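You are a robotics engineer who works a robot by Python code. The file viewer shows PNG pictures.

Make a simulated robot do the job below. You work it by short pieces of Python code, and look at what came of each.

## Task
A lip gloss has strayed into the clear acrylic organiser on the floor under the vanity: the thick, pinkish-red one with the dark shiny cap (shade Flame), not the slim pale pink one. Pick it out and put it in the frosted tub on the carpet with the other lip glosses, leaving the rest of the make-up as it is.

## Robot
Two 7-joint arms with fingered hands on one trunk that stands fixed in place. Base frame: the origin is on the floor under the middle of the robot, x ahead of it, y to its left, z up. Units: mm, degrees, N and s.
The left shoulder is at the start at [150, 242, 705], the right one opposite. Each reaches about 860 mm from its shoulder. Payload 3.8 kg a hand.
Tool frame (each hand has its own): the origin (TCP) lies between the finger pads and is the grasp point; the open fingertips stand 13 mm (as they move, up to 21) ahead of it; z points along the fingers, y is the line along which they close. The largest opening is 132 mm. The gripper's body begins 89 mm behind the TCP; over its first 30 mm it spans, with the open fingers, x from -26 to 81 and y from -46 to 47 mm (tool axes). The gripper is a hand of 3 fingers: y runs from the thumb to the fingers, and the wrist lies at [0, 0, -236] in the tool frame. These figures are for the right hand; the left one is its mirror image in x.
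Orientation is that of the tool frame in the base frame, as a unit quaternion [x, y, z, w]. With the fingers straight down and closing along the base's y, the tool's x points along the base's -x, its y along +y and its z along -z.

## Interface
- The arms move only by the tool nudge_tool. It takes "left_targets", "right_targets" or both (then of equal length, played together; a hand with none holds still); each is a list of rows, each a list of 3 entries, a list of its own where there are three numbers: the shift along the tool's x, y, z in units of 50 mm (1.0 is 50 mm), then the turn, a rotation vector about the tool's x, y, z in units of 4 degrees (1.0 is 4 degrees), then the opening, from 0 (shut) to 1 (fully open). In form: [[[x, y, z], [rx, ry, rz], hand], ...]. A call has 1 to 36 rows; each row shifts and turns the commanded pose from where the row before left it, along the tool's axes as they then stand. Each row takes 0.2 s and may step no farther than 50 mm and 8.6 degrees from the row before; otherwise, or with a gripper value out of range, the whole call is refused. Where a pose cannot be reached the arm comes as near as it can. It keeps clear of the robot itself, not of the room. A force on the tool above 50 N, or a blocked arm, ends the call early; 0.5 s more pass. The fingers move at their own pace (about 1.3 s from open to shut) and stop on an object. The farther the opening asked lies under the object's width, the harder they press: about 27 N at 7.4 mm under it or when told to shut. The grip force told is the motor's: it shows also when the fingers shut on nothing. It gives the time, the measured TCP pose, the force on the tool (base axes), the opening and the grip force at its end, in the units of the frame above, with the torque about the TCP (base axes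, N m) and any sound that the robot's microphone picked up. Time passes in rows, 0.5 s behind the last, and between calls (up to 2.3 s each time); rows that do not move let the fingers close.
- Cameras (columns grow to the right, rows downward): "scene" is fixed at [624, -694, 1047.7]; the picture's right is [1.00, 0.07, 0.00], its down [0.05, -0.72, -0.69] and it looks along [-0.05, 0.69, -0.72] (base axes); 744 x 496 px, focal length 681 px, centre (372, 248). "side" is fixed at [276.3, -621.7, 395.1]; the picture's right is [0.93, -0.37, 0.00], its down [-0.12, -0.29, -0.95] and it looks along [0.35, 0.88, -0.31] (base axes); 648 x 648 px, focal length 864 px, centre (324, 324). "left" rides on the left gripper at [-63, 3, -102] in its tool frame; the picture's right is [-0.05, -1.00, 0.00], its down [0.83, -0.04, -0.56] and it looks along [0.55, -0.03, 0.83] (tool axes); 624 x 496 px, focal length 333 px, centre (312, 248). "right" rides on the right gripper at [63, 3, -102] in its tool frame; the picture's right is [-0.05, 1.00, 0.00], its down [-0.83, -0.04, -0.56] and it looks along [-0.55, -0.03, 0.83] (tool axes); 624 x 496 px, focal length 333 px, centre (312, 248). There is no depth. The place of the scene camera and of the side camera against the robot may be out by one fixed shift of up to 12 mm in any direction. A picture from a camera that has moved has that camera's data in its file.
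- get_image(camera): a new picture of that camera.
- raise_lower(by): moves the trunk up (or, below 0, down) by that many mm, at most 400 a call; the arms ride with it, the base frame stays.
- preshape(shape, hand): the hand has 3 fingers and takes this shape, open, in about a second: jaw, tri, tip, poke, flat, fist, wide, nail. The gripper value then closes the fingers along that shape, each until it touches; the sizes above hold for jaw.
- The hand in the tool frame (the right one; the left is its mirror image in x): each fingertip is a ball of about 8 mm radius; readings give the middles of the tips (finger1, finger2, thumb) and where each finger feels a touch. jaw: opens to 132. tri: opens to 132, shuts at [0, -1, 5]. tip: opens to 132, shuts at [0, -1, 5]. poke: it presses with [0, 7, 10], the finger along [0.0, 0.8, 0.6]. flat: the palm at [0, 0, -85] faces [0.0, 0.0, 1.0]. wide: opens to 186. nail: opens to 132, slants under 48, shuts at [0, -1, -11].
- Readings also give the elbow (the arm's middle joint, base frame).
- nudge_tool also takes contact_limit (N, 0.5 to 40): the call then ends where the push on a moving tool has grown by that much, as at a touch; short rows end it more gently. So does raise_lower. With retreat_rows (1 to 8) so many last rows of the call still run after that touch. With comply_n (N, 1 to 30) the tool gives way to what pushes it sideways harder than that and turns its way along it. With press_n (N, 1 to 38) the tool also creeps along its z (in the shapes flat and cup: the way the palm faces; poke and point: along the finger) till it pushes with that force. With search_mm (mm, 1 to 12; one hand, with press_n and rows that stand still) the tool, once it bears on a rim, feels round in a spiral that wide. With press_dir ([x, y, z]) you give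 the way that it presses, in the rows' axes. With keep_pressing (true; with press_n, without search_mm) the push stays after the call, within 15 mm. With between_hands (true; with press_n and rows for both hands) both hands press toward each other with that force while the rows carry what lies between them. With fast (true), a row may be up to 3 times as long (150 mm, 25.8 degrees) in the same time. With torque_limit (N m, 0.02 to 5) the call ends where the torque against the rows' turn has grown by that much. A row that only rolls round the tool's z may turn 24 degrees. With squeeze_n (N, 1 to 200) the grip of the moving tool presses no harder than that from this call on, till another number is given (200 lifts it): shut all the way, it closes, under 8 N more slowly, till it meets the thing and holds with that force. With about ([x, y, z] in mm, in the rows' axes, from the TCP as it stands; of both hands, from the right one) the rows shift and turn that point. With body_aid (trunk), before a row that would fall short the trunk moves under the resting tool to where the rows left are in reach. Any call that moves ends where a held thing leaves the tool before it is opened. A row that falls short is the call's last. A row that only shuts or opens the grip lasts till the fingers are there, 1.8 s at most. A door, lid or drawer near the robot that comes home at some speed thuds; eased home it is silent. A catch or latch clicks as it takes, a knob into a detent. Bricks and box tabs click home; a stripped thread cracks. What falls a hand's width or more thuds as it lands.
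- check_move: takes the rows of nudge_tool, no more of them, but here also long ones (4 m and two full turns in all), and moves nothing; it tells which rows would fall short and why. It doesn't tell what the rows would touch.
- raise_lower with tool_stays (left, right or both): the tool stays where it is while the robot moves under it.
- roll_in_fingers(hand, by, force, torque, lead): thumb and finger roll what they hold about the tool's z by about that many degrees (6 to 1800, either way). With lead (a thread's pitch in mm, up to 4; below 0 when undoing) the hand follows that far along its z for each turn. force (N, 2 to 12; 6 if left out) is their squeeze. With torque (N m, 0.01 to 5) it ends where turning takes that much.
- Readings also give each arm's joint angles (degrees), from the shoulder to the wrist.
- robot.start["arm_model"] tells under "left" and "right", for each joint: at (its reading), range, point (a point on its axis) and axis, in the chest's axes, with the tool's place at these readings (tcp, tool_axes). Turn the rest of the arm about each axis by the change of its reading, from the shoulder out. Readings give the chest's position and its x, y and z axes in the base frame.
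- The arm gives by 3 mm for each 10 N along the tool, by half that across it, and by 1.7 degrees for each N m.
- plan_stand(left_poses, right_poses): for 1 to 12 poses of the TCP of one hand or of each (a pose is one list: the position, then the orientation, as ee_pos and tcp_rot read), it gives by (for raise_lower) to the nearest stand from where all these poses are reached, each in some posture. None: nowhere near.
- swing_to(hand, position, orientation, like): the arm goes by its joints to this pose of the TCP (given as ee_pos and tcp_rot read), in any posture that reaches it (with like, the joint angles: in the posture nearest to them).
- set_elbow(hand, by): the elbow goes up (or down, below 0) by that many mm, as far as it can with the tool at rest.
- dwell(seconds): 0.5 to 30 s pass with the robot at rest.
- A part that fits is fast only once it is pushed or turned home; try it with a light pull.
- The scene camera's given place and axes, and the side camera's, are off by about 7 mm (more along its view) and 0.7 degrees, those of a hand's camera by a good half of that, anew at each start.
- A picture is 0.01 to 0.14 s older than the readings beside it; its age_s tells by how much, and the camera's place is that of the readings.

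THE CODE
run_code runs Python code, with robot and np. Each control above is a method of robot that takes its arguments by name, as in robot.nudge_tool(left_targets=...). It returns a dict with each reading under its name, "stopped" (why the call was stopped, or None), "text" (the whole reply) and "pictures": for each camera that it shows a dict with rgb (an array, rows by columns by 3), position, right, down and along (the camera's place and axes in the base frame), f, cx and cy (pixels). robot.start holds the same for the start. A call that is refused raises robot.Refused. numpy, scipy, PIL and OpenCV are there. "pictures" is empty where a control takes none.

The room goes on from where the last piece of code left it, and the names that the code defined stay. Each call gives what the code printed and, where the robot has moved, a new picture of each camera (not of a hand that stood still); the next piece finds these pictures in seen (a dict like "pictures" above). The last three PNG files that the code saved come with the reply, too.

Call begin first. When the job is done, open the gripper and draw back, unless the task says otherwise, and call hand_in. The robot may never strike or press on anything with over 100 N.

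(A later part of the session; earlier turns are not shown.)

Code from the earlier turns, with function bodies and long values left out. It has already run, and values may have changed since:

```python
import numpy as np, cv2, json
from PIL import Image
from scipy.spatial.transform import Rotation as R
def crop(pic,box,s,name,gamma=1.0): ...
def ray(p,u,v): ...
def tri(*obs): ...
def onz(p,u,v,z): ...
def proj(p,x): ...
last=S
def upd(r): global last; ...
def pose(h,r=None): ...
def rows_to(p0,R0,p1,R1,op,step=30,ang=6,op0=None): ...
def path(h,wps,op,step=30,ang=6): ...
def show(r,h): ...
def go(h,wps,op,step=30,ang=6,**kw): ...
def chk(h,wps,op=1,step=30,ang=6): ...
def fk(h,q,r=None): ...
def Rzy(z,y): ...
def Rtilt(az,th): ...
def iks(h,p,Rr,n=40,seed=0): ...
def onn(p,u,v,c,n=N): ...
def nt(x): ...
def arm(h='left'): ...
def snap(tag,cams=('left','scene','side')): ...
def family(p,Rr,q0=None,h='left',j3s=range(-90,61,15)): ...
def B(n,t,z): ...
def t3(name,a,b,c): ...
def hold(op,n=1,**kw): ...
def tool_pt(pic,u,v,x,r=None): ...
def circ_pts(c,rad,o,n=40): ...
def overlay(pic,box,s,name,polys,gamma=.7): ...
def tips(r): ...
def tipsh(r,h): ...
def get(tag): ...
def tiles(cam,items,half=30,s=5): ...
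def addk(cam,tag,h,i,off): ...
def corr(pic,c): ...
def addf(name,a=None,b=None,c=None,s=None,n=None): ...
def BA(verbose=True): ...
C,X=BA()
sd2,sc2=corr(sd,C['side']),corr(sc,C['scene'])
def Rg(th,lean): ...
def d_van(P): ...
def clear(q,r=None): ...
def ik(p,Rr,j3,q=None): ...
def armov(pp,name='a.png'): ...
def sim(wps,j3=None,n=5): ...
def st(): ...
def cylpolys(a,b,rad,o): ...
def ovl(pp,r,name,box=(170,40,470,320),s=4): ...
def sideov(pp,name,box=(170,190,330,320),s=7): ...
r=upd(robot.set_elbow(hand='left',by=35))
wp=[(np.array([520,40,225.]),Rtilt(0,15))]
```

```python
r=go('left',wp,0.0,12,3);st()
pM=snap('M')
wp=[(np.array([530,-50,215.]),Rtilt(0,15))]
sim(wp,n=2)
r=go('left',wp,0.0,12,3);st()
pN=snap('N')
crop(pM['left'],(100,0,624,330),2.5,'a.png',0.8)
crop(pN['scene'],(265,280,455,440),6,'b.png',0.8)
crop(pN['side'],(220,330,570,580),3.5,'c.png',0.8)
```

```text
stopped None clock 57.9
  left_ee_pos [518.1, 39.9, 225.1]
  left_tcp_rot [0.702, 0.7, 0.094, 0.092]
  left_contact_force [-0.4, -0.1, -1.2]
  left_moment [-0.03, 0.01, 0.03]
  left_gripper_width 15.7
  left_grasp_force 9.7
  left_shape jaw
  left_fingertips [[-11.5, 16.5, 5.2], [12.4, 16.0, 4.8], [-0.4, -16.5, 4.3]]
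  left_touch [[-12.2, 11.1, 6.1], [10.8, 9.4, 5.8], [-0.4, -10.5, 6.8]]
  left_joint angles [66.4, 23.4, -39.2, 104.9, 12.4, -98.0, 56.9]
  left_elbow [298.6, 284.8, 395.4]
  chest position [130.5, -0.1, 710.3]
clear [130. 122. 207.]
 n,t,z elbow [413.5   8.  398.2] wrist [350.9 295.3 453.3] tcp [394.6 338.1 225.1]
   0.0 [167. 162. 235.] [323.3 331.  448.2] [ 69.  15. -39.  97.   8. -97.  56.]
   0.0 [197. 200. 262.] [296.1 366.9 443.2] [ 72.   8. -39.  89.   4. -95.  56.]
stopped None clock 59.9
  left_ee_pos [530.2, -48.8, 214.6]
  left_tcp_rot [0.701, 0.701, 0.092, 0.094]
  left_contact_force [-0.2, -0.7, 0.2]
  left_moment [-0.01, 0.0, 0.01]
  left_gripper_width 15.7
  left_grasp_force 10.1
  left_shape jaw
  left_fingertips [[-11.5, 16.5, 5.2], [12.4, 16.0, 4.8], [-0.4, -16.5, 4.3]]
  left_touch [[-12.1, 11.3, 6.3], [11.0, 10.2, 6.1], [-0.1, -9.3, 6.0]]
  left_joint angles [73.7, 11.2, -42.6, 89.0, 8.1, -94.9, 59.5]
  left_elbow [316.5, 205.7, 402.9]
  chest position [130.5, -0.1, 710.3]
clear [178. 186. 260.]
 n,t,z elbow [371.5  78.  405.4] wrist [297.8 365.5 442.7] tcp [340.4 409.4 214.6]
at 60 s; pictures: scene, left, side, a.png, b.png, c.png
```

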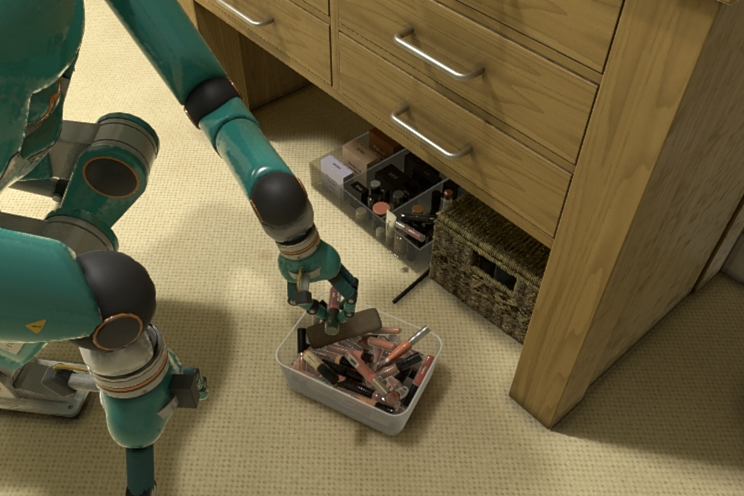

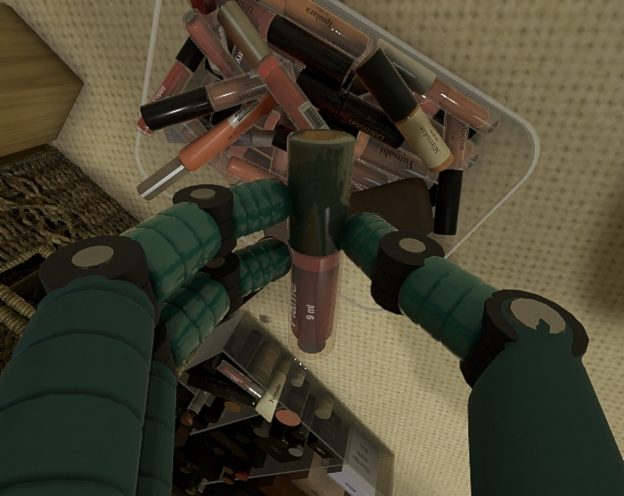

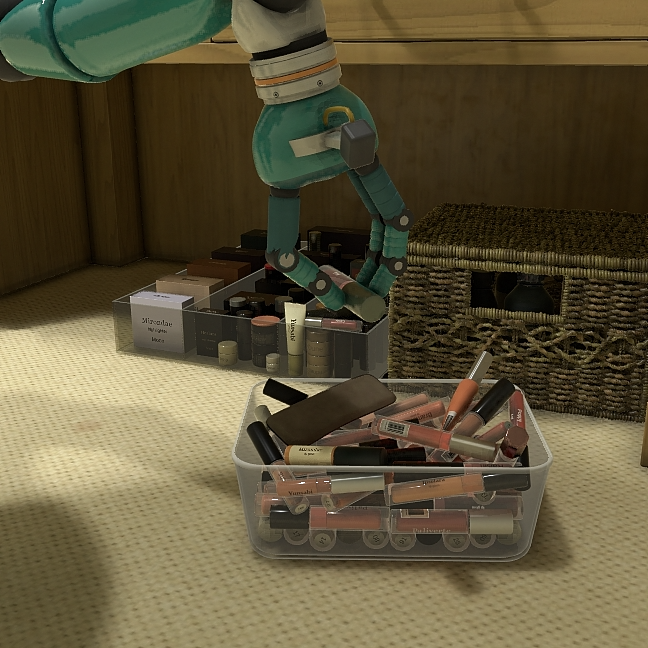

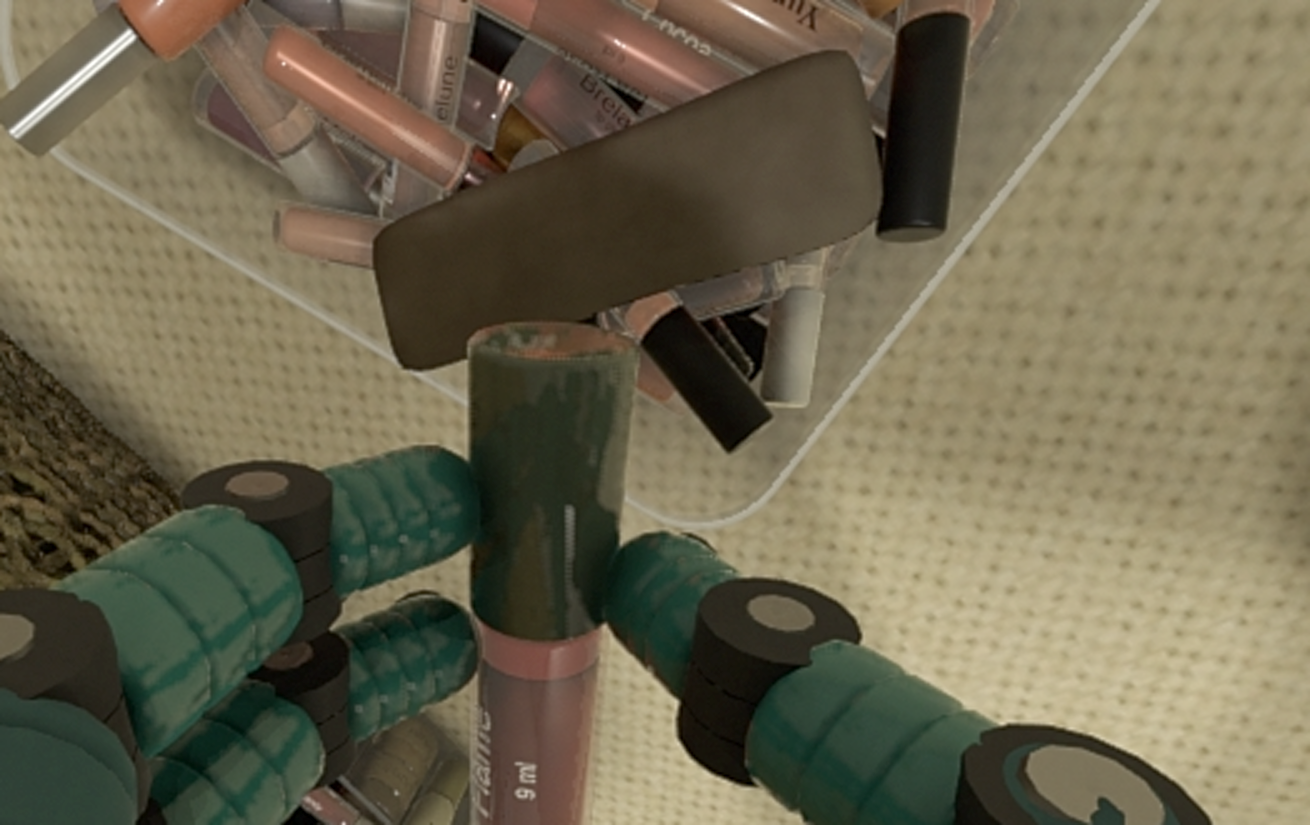

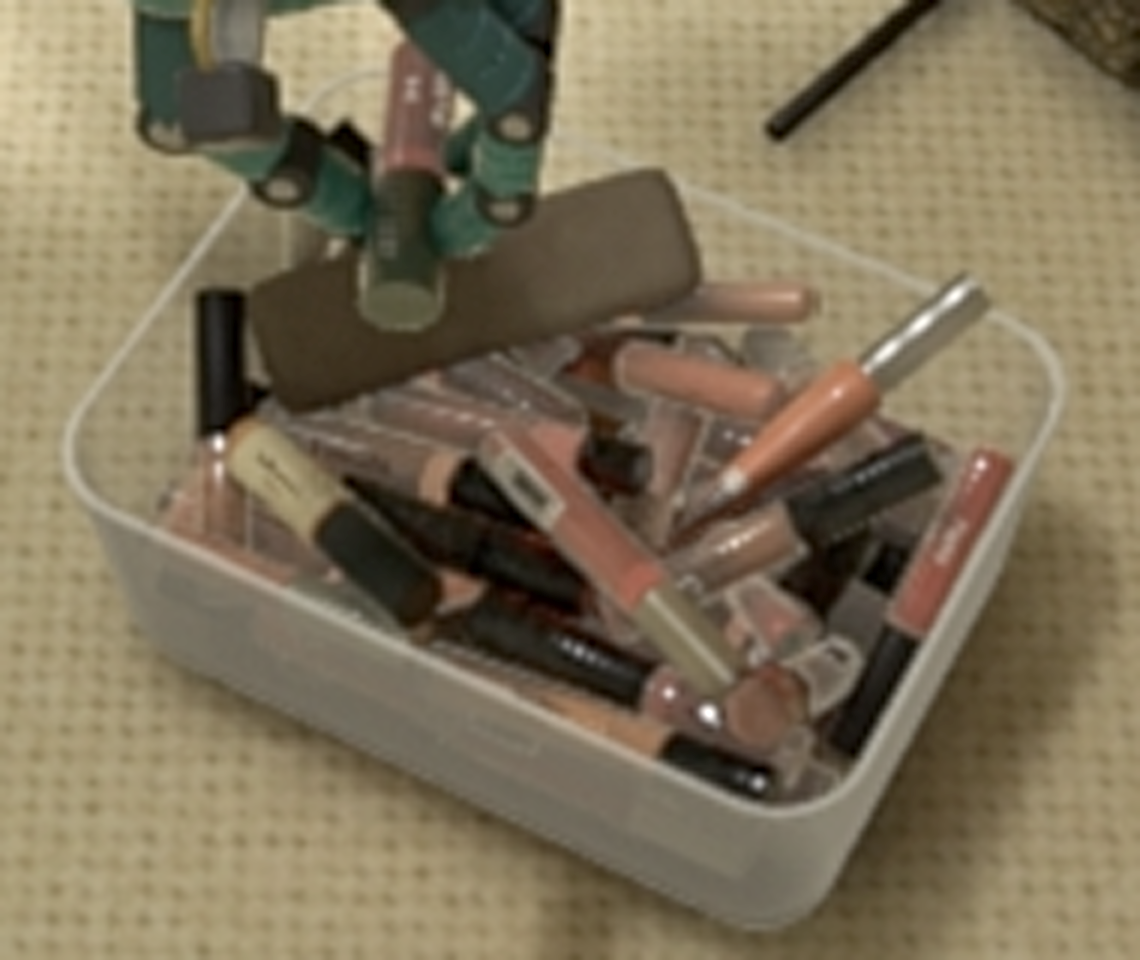

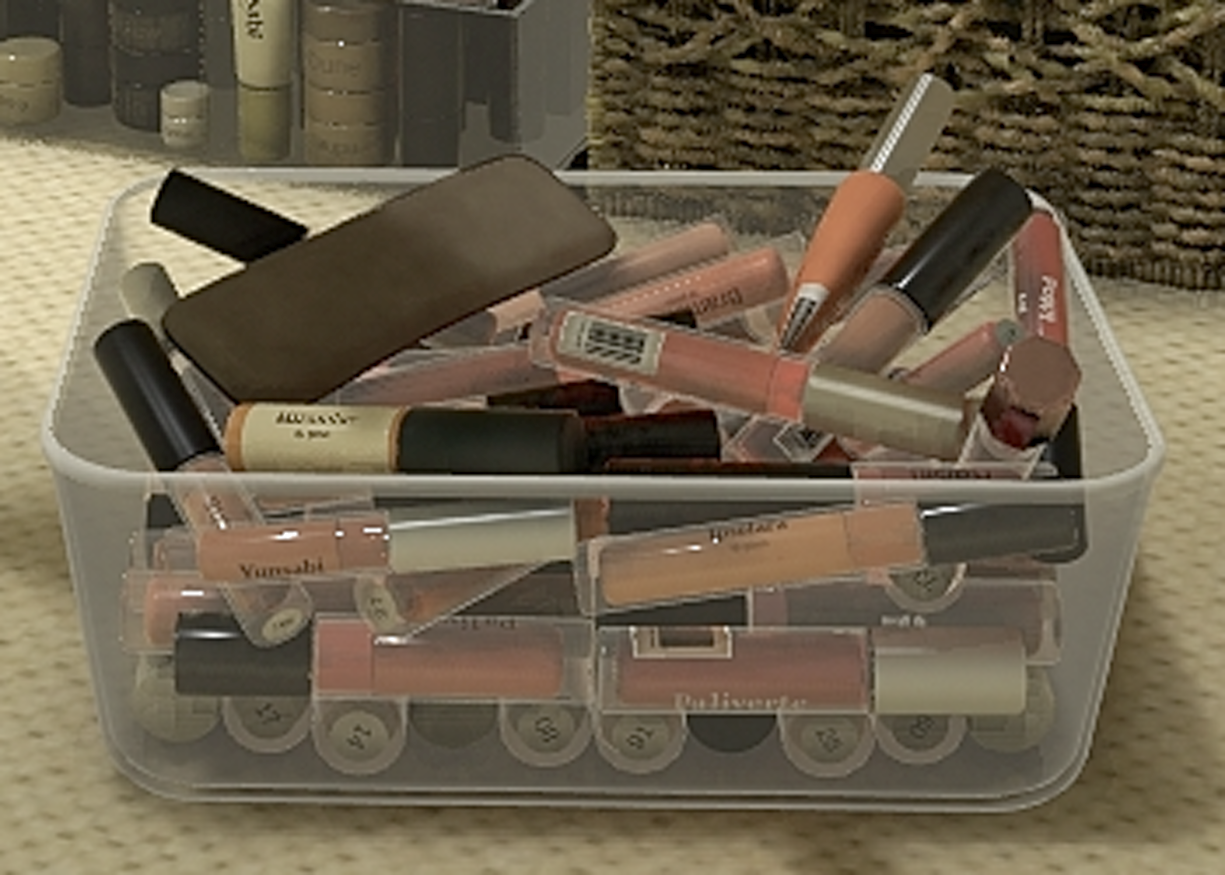

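```python
V=[]
for xy in [(530,-10),(565,-10),(600,-10),(600,30),(560,30)]:
    r=upd(robot.nudge_tool(left_targets=path('left',[(np.array([*xy,225.]),Rtilt(0,15))],0,10,3)))
    print(r['stopped'],r['left_ee_pos'],r['left_gripper_width'],clear(r['left_joint angles'])[0])
    V.append(snap('V%d'%len(V),('left',))['left'])
ims=[cv2.resize(v['rgb'][0:240,60:600],None,fx=2.4,fy=2.4,interpolation=cv2.INTER_CUBIC) for v in V]
g=lambda im:(255*(im/255.)**.75).astype(np.uint8)
Image.fromarray(g(np.vstack([ims[0],ims[2]]))).save('a.png')
Image.fromarray(g(np.vstack([ims[1],ims[4]]))).save('b.png')
```

```text
None [530.4, -10.6, 223.4] 15.7 [156. 156. 233.]
None [566.2, -10.0, 224.9] 15.7 [146. 157. 209.]
None [599.5, -9.1, 226.9] 15.7 [139. 151. 186.]
None [600.1, 29.2, 225.4] 15.7 [117. 131. 156.]
None [559.3, 30.6, 223.7] 15.7 [129. 127. 185.]
at 66 s; pictures: scene, left, side, a.png, b.png
```

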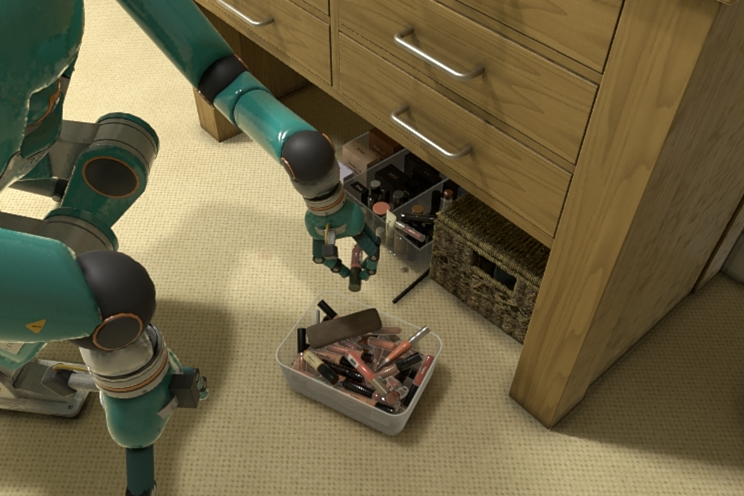

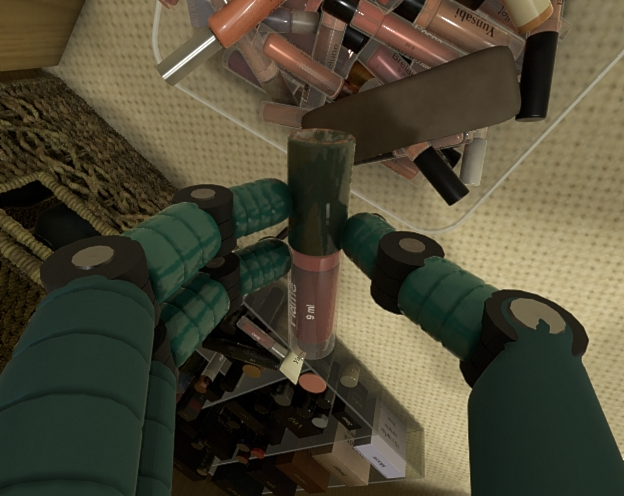

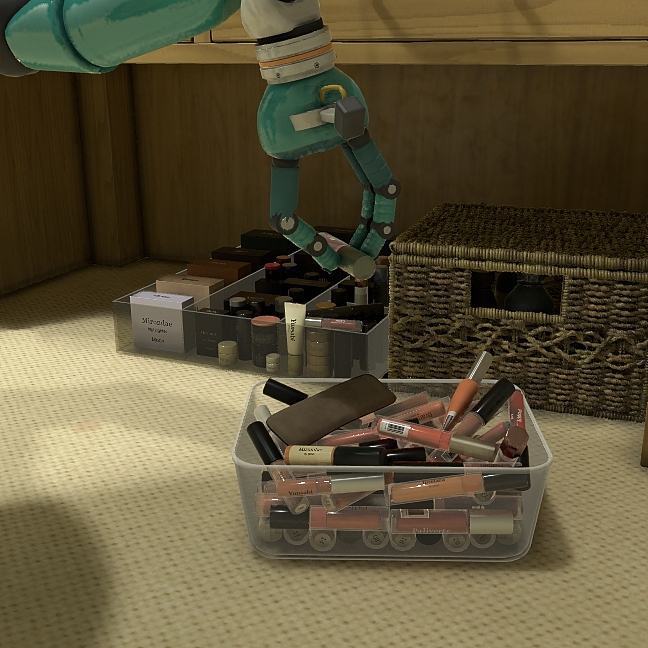

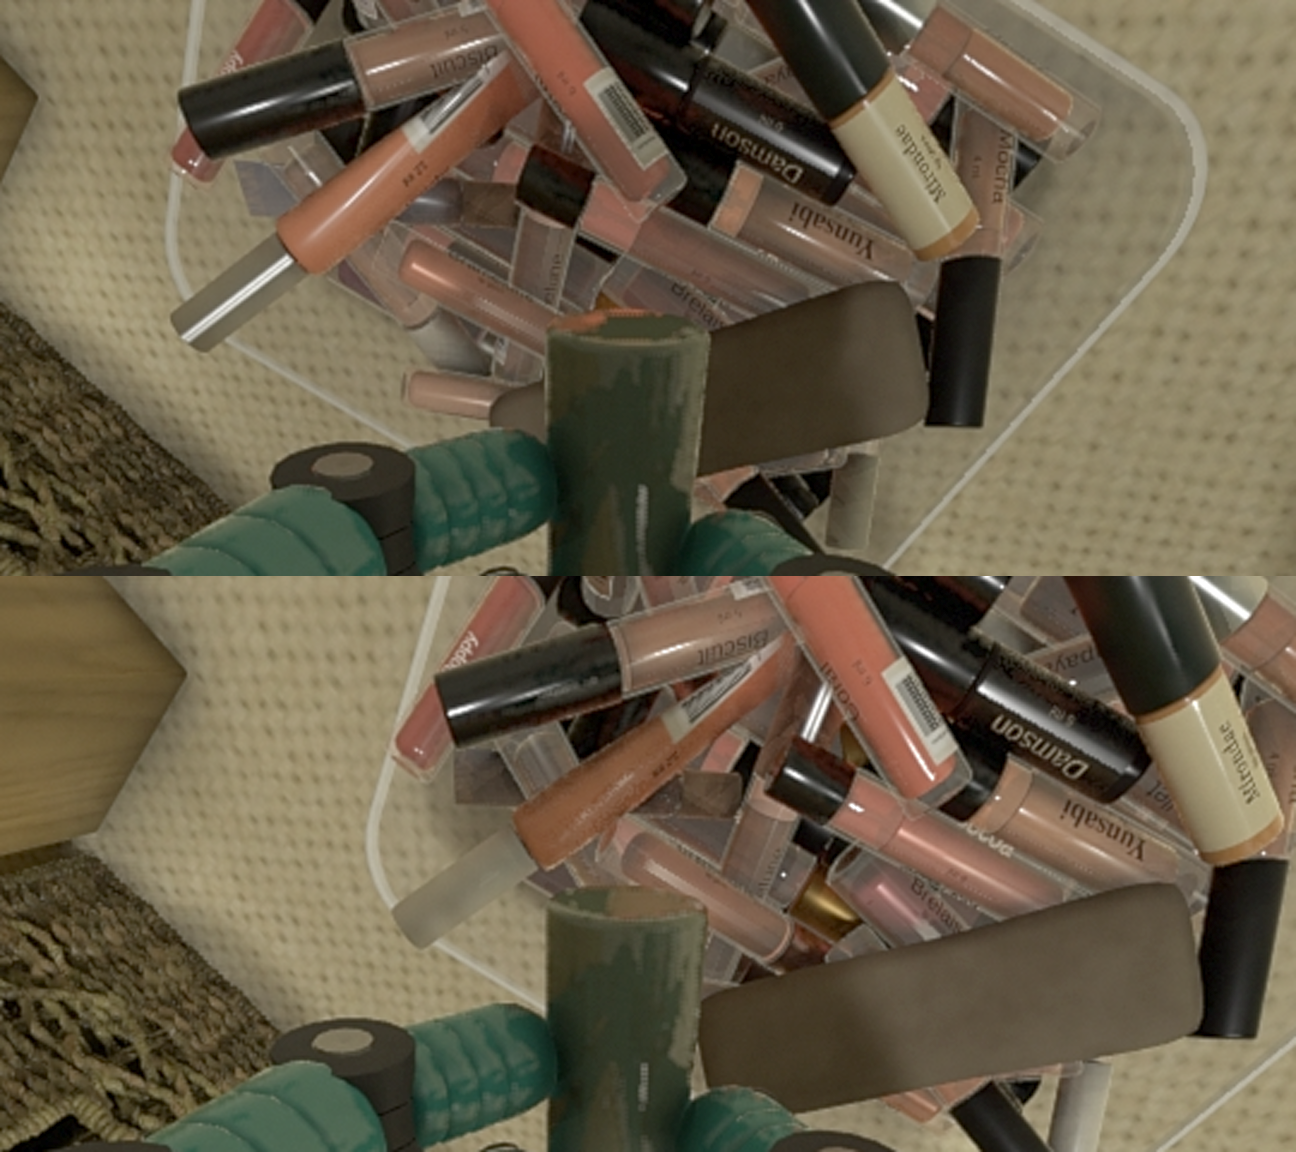

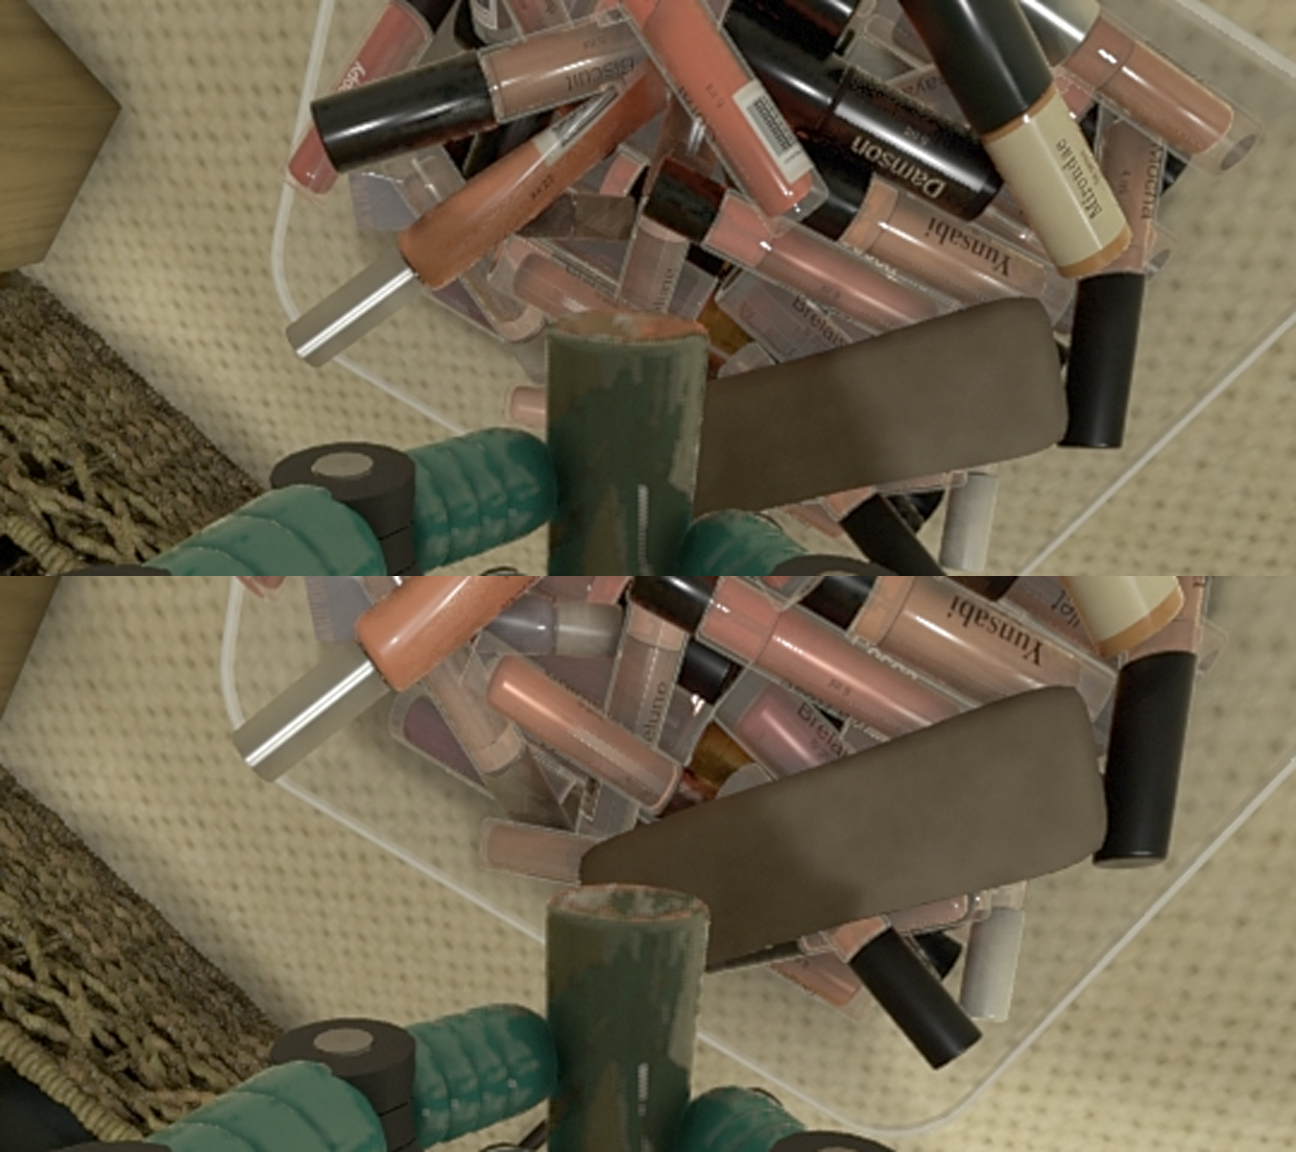

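```python
views=[corr(v,C['left']) for v in V+[pM['left'],pN['left']]]
mask=np.ones((496,624),np.uint8)
cv2.fillPoly(mask,[np.array([(0,496),(0,290),(35,250),(110,222),(168,182),(225,180),(283,170),(283,124),(360,124),(360,205),(400,212),(450,235),(500,280),(600,300),(624,400),(624,496)],np.int32)],0)
xs=np.arange(410,735,1.);ys=np.arange(115,-175,-1.);GX,GY=np.meshgrid(xs,ys);zs=np.arange(0,146,2.)
def warp(v,z):
    d=np.stack([GX,GY,np.broadcast_to(z,GX.shape)],-1)-v['position'];zz=d@v['along']
    u=(v['cx']+v['f']*(d@v['right'])/zz).astype(np.float32);w=(v['cy']+v['f']*(d@v['down'])/zz).astype(np.float32)
    return cv2.remap(v['rgb'].astype(np.float32),u,w,cv2.INTER_LINEAR),cv2.remap(mask,u,w,cv2.INTER_NEAREST,borderValue=0).astype(np.float32)
cost=[]
for z in zs:
    W=[warp(v,z) for v in views];num=0;den=0
    F=[]
    for im,m in W:
        l=np.log(im+12);F.append(l-0.7*cv2.GaussianBlur(l,(0,0),6))
    for i in range(len(W)):
        for j in range(i):
            m=W[i][1]*W[j][1];num=num+m*np.minimum(np.abs(F[i]-F[j]).mean(-1),.25);den=den+m
    cost.append((cv2.GaussianBlur(num,(0,0),3)+.1)/(cv2.GaussianBlur(den,(0,0),3)+.5))
H=zs[np.argmin(cost,0)];H=cv2.medianBlur(H.astype(np.float32),5)
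W=[warp(v,H) for v in views];ortho=sum(im*m[...,None] for im,m in W)/(sum(m for im,m in W)[...,None]+1e-6)
def grid(im,s=4):
    im=np.ascontiguousarray(cv2.resize(im,None,fx=s,fy=s,interpolation=cv2.INTER_LINEAR))
    for x in range(420,735,20): cv2.putText(im,str(x),(int((x-410)*s)-12,12),0,.4,(255,255,255),1);cv2.line(im,(int((x-410)*s),15),(int((x-410)*s),25),(255,255,255))
    for y in range(-160,115,20): cv2.putText(im,str(y),(0,int((115-y)*s)+4),0,.4,(255,255,255),1)
    return im
o=grid(g(ortho));
for x in range(440,720,14):
    for y in range(-150,100,12): cv2.putText(o,str(int(H[115-y,x-410])),(int((x-410)*4)-8,int((115-y)*4)+4),0,.38,(0,255,255),1,cv2.LINE_AA)
Image.fromarray(o).save('a.png')
Image.fromarray(grid(cv2.applyColorMap(np.clip((H-30)*255/100,0,255).astype(np.uint8),cv2.COLORMAP_TURBO)[...,::-1])).save('b.png')
```

```text
at 66 s; pictures: a.png, b.png
```

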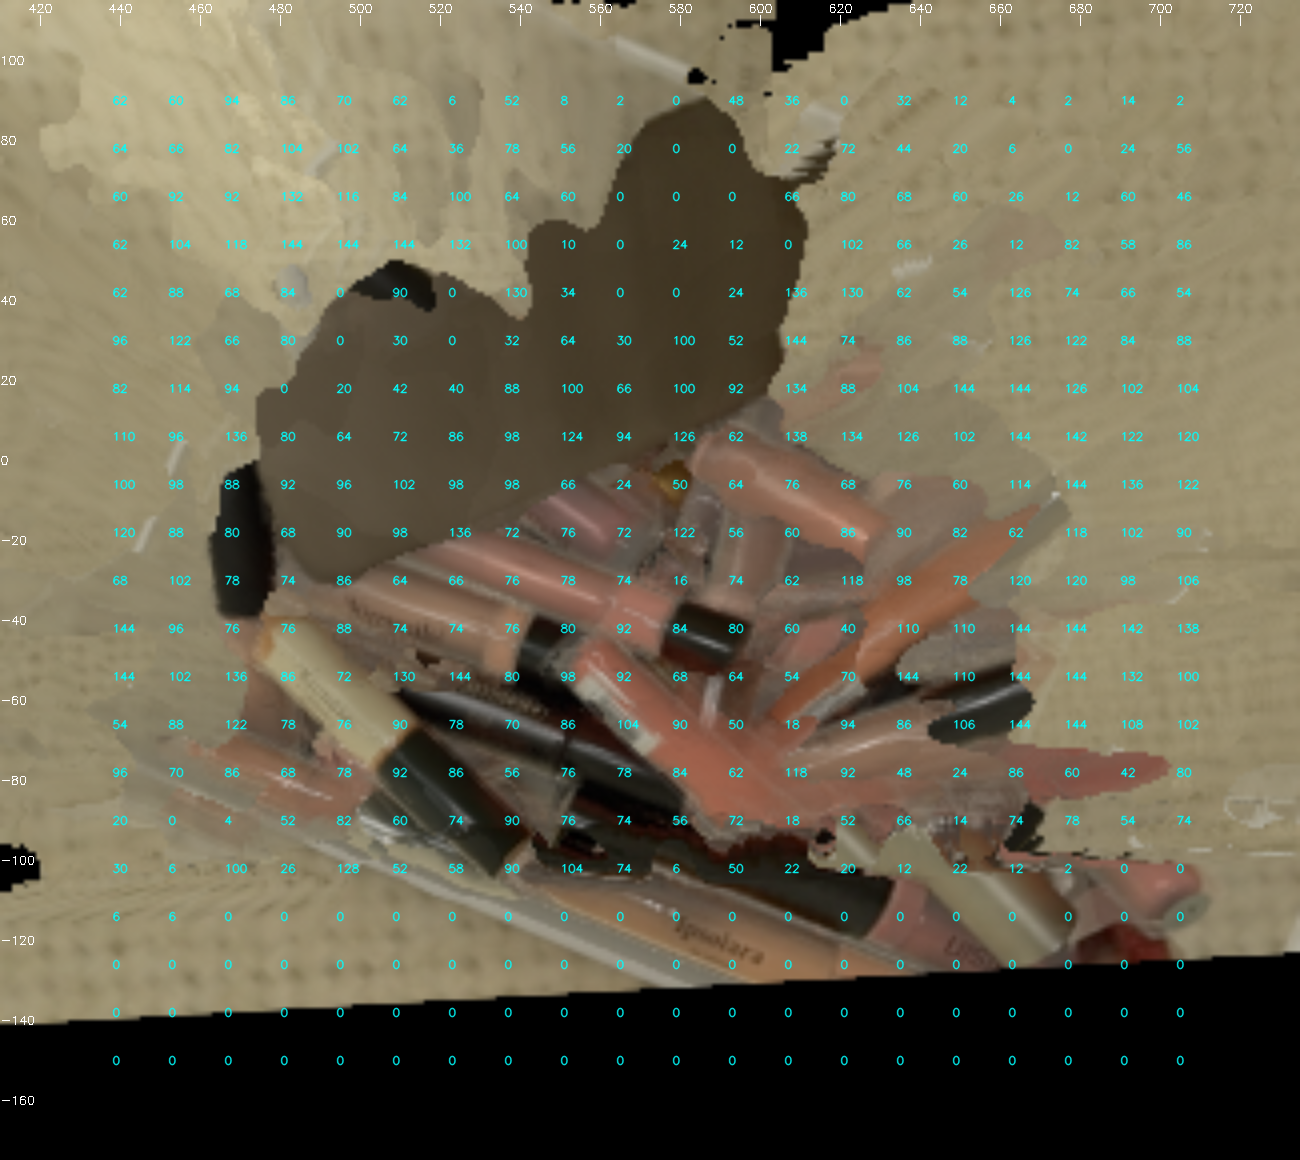

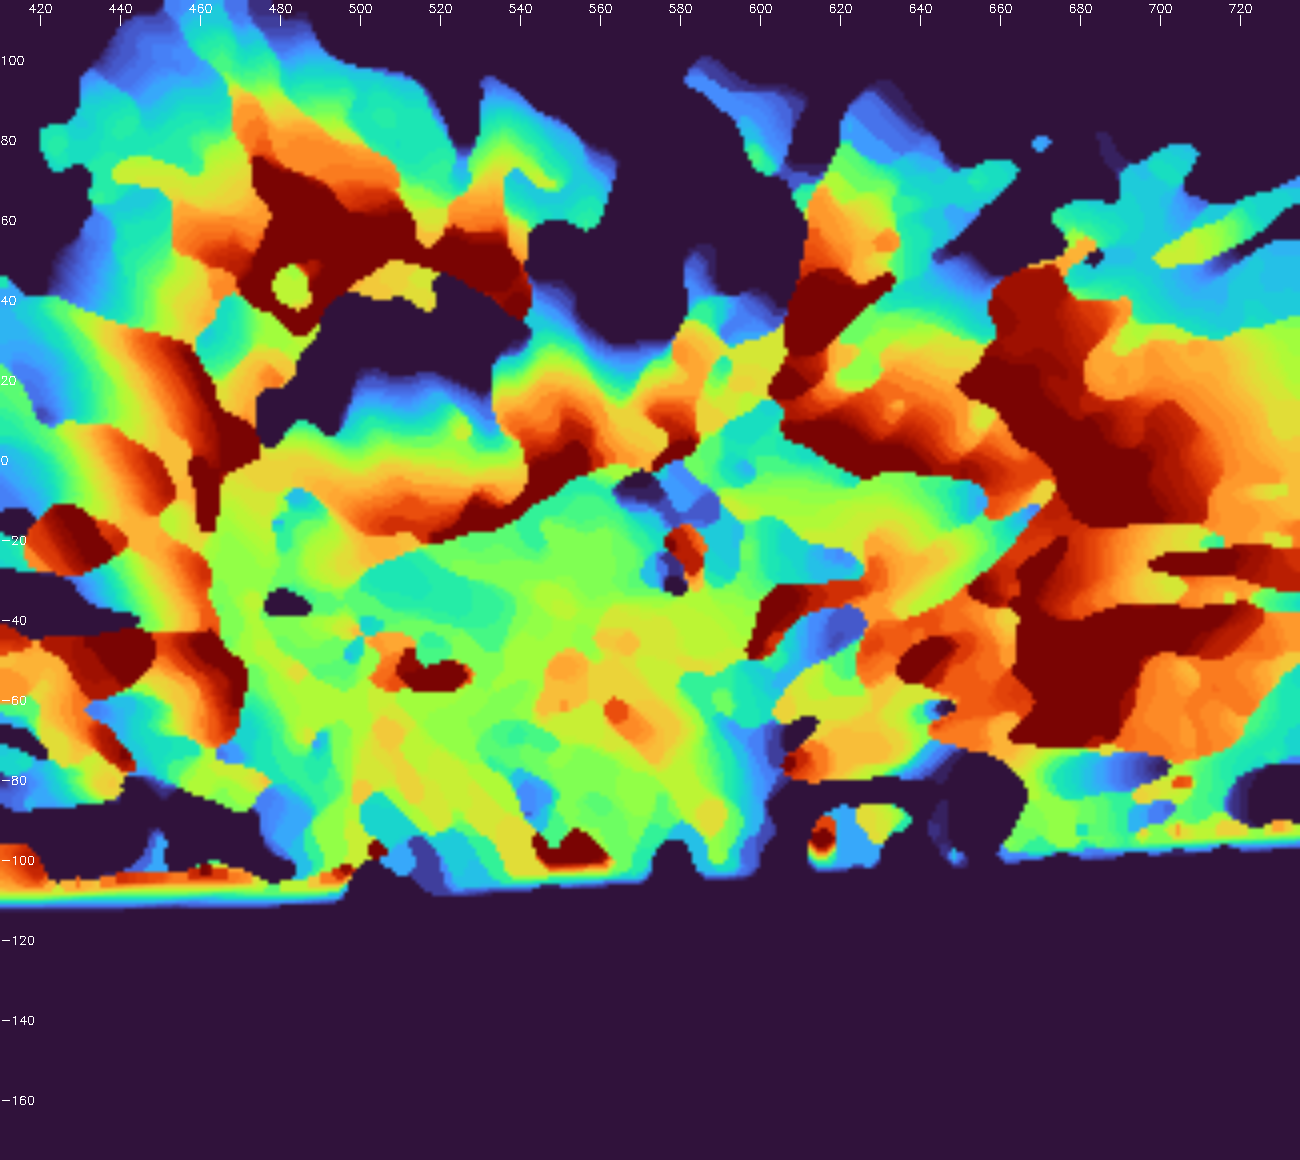

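```python
def tt(name,v0=None,v1=None,v2=None,v4=None,n=None,s=None):
    obs=[]
    for k,q,oy in ((0,v0,0),(1,v1,0),(2,v2,576),(4,v4,576)):
        if q: obs.append((views[k],60+q[0]/2.4-.3,(q[1]-oy)/2.4-.3))
    if n: obs.append((sc2,265+n[0]/6-.42,280+n[1]/6-.42))
    if s: obs.append((sd2,220+s[0]/3.5-.36,330+s[1]/3.5-.36))
    x,res=tri(*obs);print(name,x,res);return x
K={}
K['coralA']=tt('coral end',(660,192),(800,205),(940,787),None,(495,440),(540,335))
K['coralB']=tt('coral cap end',n=(730,690),s=(965,428))
K['creamA']=tt('cream end',(948,240),(1095,262),(1247,845),None,(240,435),(235,440))
K['creamB']=tt('cream cap',n=(425,605),s=(580,445))
K['pSW']=tt('pouch SW',(893,283),(1030,298),(1170,884),(1065,688),(300,412),(270,410))
K['pSE']=tt('pouch SE',None,None,(705,1003),(585,850),(700,285),(617,245))
tt('pouch NE',n=(660,172),s=(520,157));tt('pouch NW',n=(250,295),s=(163,315))
tt('Damson D',(795,170),(935,190),(1075,768))
tt('Damson n',(718,132),(858,145),(1000,722))
tt('Yuns Y',(865,245),(1000,265),(1135,848),(1033,652))
tt('Yuns i',(795,212),(928,228),(1066,808),(950,606))
K['cocA']=tt('Cocoa cap end',(528,172),(655,182),(790,765),None,(640,465))
tt('Cocoa junction',(585,205),(715,215),(843,790),(703,610))
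tt('Cocoa 6ml',(710,272),(835,293),(983,873),(838,685))
K['peA']=tt('peach end',(408,262),None,None,(497,675),(775,400),(780,272))
K['peB']=tt('peach junction',None,None,(780,945),(668,790),(625,362))
tt('Brela B',None,(800,303),(917,885),(808,712))
tt('pale end',(408,388),(512,403),None,(485,842),(812,300),(725,240))
K['orA']=tt('orange tip',(190,332),(303,347),(410,925),(250,757),(972,288),(937,82))
K['orB']=tt('orange junction',(292,250),(412,258),(530,840),(375,665),(870,378),(882,182))
tt('elune',(553,265),(660,280),(775,845),(657,705))
tt('rim SE',n=(790,815),s=(1140,480));tt('rim SW',n=(70,470),s=(55,450));tt('rim NE',n=(1050,350),s=(1020,190))
```

```text
coral end [553.4 -47.5  97.8] [0.8, 1.0, 1.5, 2.4, 1.5]
coral cap end [ 621.9 -117.2   92.7] [0.7, 0.7]
cream end [479.3 -41.2  82.6] [1.5, 1.2, 1.2, 2.7, 1.7]
cream cap [538.2 -97.9  95.2] [0.3, 0.3]
pouch SW [491.8 -30.2  82. ] [1.4, 0.5, 1.2, 0.8, 3.2, 1.0]
pouch SE [604.9  20.2  84.7] [1.2, 0.6, 1.6, 0.9]
pouch NE [592.   51.4  98.9] [0.2, 0.2]
pouch NW [477.1   2.6  93.6] [0.2, 0.2]
Damson D [521.8 -53.6  77.9] [1.0, 1.6, 0.6]
Damson n [543.1 -61.6  81.4] [0.2, 1.0, 0.9]
Yuns Y [499.3 -36.7  72.3] [1.0, 1.3, 0.4, 0.5]
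Yuns i [520.4 -44.1  76.2] [0.6, 1.3, 0.8, 0.3]
Cocoa cap end [591.6 -48.8  94.3] [1.1, 0.7, 0.9, 1.3]
Cocoa junction [577.5 -41.2  81.5] [0.4, 0.5, 2.5, 2.0]
Cocoa 6ml [540.2 -28.4  93.6] [2.0, 1.8, 2.7, 2.9]
peach end [629.5 -21.6  89.9] [0.4, 0.7, 0.9, 0.7]
peach junction [584.9   3.1  70.7] [0.2, 0.1, 0.2]
Brela B [549.8 -19.4  70.2] [0.9, 0.7, 0.6]
pale end [638.1  22.6  79.1] [0.5, 1.0, 0.4, 0.5, 0.4]
orange tip [683.2  -1.9 124.3] [1.0, 1.1, 1.1, 1.3, 1.1, 1.9]
orange junction [655.  -24.8 109.6] [0.2, 0.6, 1.6, 2.2, 0.4, 1.3]
elune [593.9 -18.9  56.6] [0.6, 2.3, 4.2, 2.0]
rim SE [ 639.7 -155.2   95.3] [1.3, 1.3]
rim SW [434.  -60.1  95.1] [1.5, 1.5]
rim NE [708.3  -3.4  93.9] [2.9, 2.9]
at 66 s; pictures: none, as the robot has not moved
```

```python
def Rplace(az,th,pitch):
    return Rtilt(az,th)*R.from_rotvec([0,np.radians(pitch),0])
Rp=Rplace(113,0,-4);print(Rp.as_matrix().round(2))
Pp=np.array([569,-12,96.])
for j3 in (-60,-45,-30,-15,0,15):
    q,c=ik(Pp,Rp,j3,np.array(last['left_joint angles'])+[0,0,0,0,0,0,90]);cl,pts=clear(q);print(j3,round(c,1),q.round(),cl,pts[3].round())
print(last['left_joint angles'],last['left_elbow'])
wp=[(np.array([555,0,200.]),Rplace(60,5,-4)),(np.array([569,-12,170.]),Rp),(Pp,Rp)]
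chk('left',wp,0,12,6)
```

```text
[[-0.92 -0.39  0.06]
 [-0.39  0.92  0.03]
 [-0.07  0.   -1.  ]]
-60 0.0 [ 89.  15. -60.  51.  38. -69. 171.] [125. 146. 183.] [386. 197. 455.]
-45 0.0 [ 84.  10. -45.  51.  25. -73. 164.] [156. 171. 183.] [362. 185. 437.]
-30 0.0 [ 80.   5. -30.  51.  12. -76. 156.] [183. 201. 183.] [339. 167. 425.]
-15 0.0 [ 77.  -2. -15.  50.  -2. -76. 148.] [183. 232. 183.] [318. 143. 421.]
0 0.0 [ 76.  -9.   0.  50. -15. -75. 141.] [183. 261. 183.] [303. 117. 423.]
15 0.0 [ 77. -15.  15.  50. -27. -73. 134.] [183. 286. 183.] [294.  90. 432.]
[71.1, 21.4, -37.1, 96.5, 13.9, -95.1, 54.0] [322.0, 269.6, 409.1]
every row is in reach
left fingertips at the last pose, as now bent (base frame): [[574.0, 8.0, 92.0], [552.0, -1.0, 91.0], [576.0, -27.0, 93.0]]
at 66 s; pictures: scene, side
```

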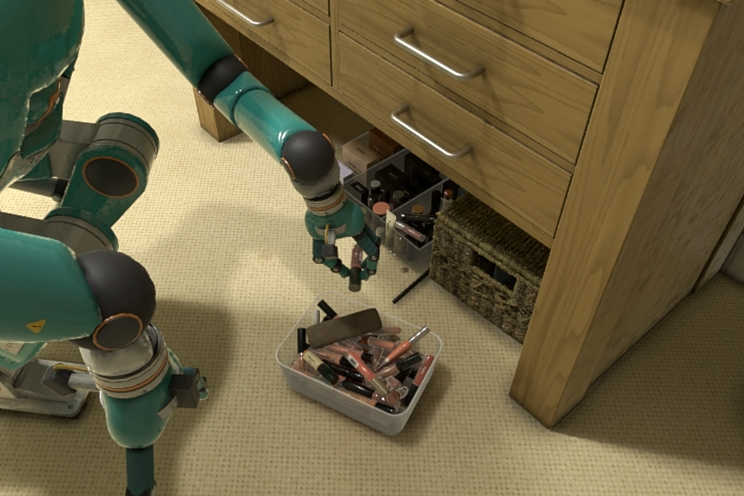

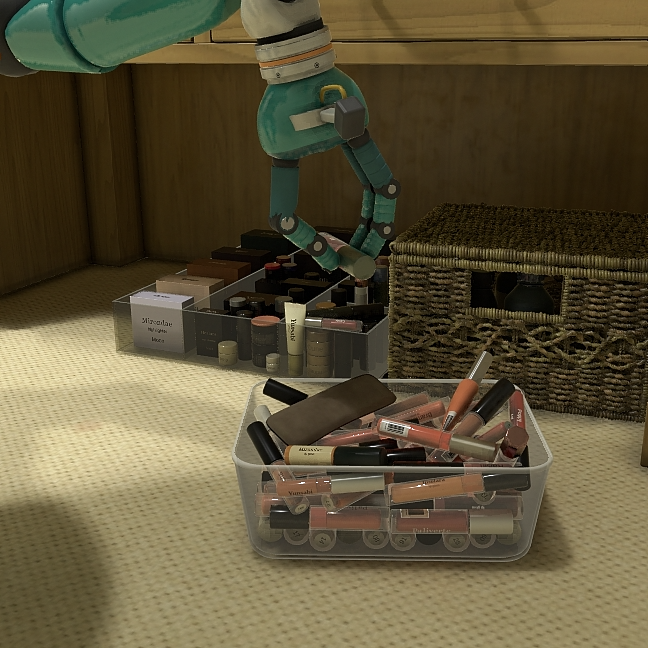

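```python
r=go('left',[(np.array([555,0,205.]),Rplace(60,5,-4))],0,12,5);st()
r=go('left',[(np.array([567,-12,175.]),Rp),(np.array([569,-12,138.]),Rp)],0,8,5);st()
pO=snap('O')
def gl(r=None):
    p,Rr=pose('left',r);return p+Rr.apply([55.5,0,5.7]),p+Rr.apply([-32,0,5.7])
def plcov(pp,dz):
    a,b=gl();d=np.array([0,0,-dz]);out=[]
    for cam,box,s in (('left',(130,60,500,400),3),('scene',(285,270,435,410),7),('side',(250,320,530,520),4)):
        pic=corr(pp[cam],C[cam])
        pl=cylpolys(a+d,b+d,10.4,pic['position'])+[(circ_pts(c+d,8,pic['position']),(255,0,0)) for c in tips(last)]
        overlay(pic,np.array(box),s,cam+'_ov.png',pl,.7)
plcov(pO,42)
```

```text
stopped None clock 69.4
  left_ee_pos [555.5, -0.2, 205.2]
  left_tcp_rot [0.262, 0.963, 0.033, 0.044]
  left_contact_force [0.1, 0.0, -0.5]
  left_moment [0.01, -0.05, 0.01]
  left_gripper_width 15.7
  left_grasp_force 9.7
  left_shape jaw
  left_fingertips [[-11.5, 16.5, 5.2], [12.4, 16.0, 4.8], [-0.9, -15.8, 4.2]]
  left_touch [[-12.0, 11.2, 5.7], [11.4, 9.9, 5.4], [-0.2, -9.9, 6.5]]
  left_joint angles [71.2, 3.1, -21.3, 82.1, 0.8, -100.0, 98.0]
  left_elbow [302.3, 173.4, 403.8]
  chest position [131.3, 0.2, 709.3]
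clear [189. 220. 189.]
 n,t,z elbow [336.6  87.9 400.7] wrist [368.6 382.8 439.3] tcp [392.7 392.9 205.2]
stopped None clock 73.0
  left_ee_pos [569.4, -11.4, 136.7]
  left_tcp_rot [-0.2, 0.979, 0.007, 0.036]
  left_contact_force [0.7, -0.1, 0.0]
  left_moment [-0.02, 0.03, 0.0]
  left_gripper_width 16.5
  left_grasp_force 10.3
  left_shape jaw
  left_fingertips [[-11.7, 16.9, 5.0], [12.4, 16.0, 4.8], [-0.9, -15.8, 4.2]]
  left_touch [[-11.7, 11.2, 7.2], [10.9, 11.5, 6.0], [-0.8, -9.6, 6.2]]
  left_joint angles [73.7, -6.1, -7.0, 62.0, -10.1, -85.0, 142.6]
  left_elbow [296.6, 128.7, 417.5]
  chest position [130.3, -1.0, 710.8]
clear [180. 257. 180.]
 n,t,z elbow [300.8 118.8 414.9] wrist [377.9 404.7 373. ] tcp [394.6 410.7 136.7]
at 73 s; pictures: scene, left, side, left_ov.png, scene_ov.png, side_ov.png
```

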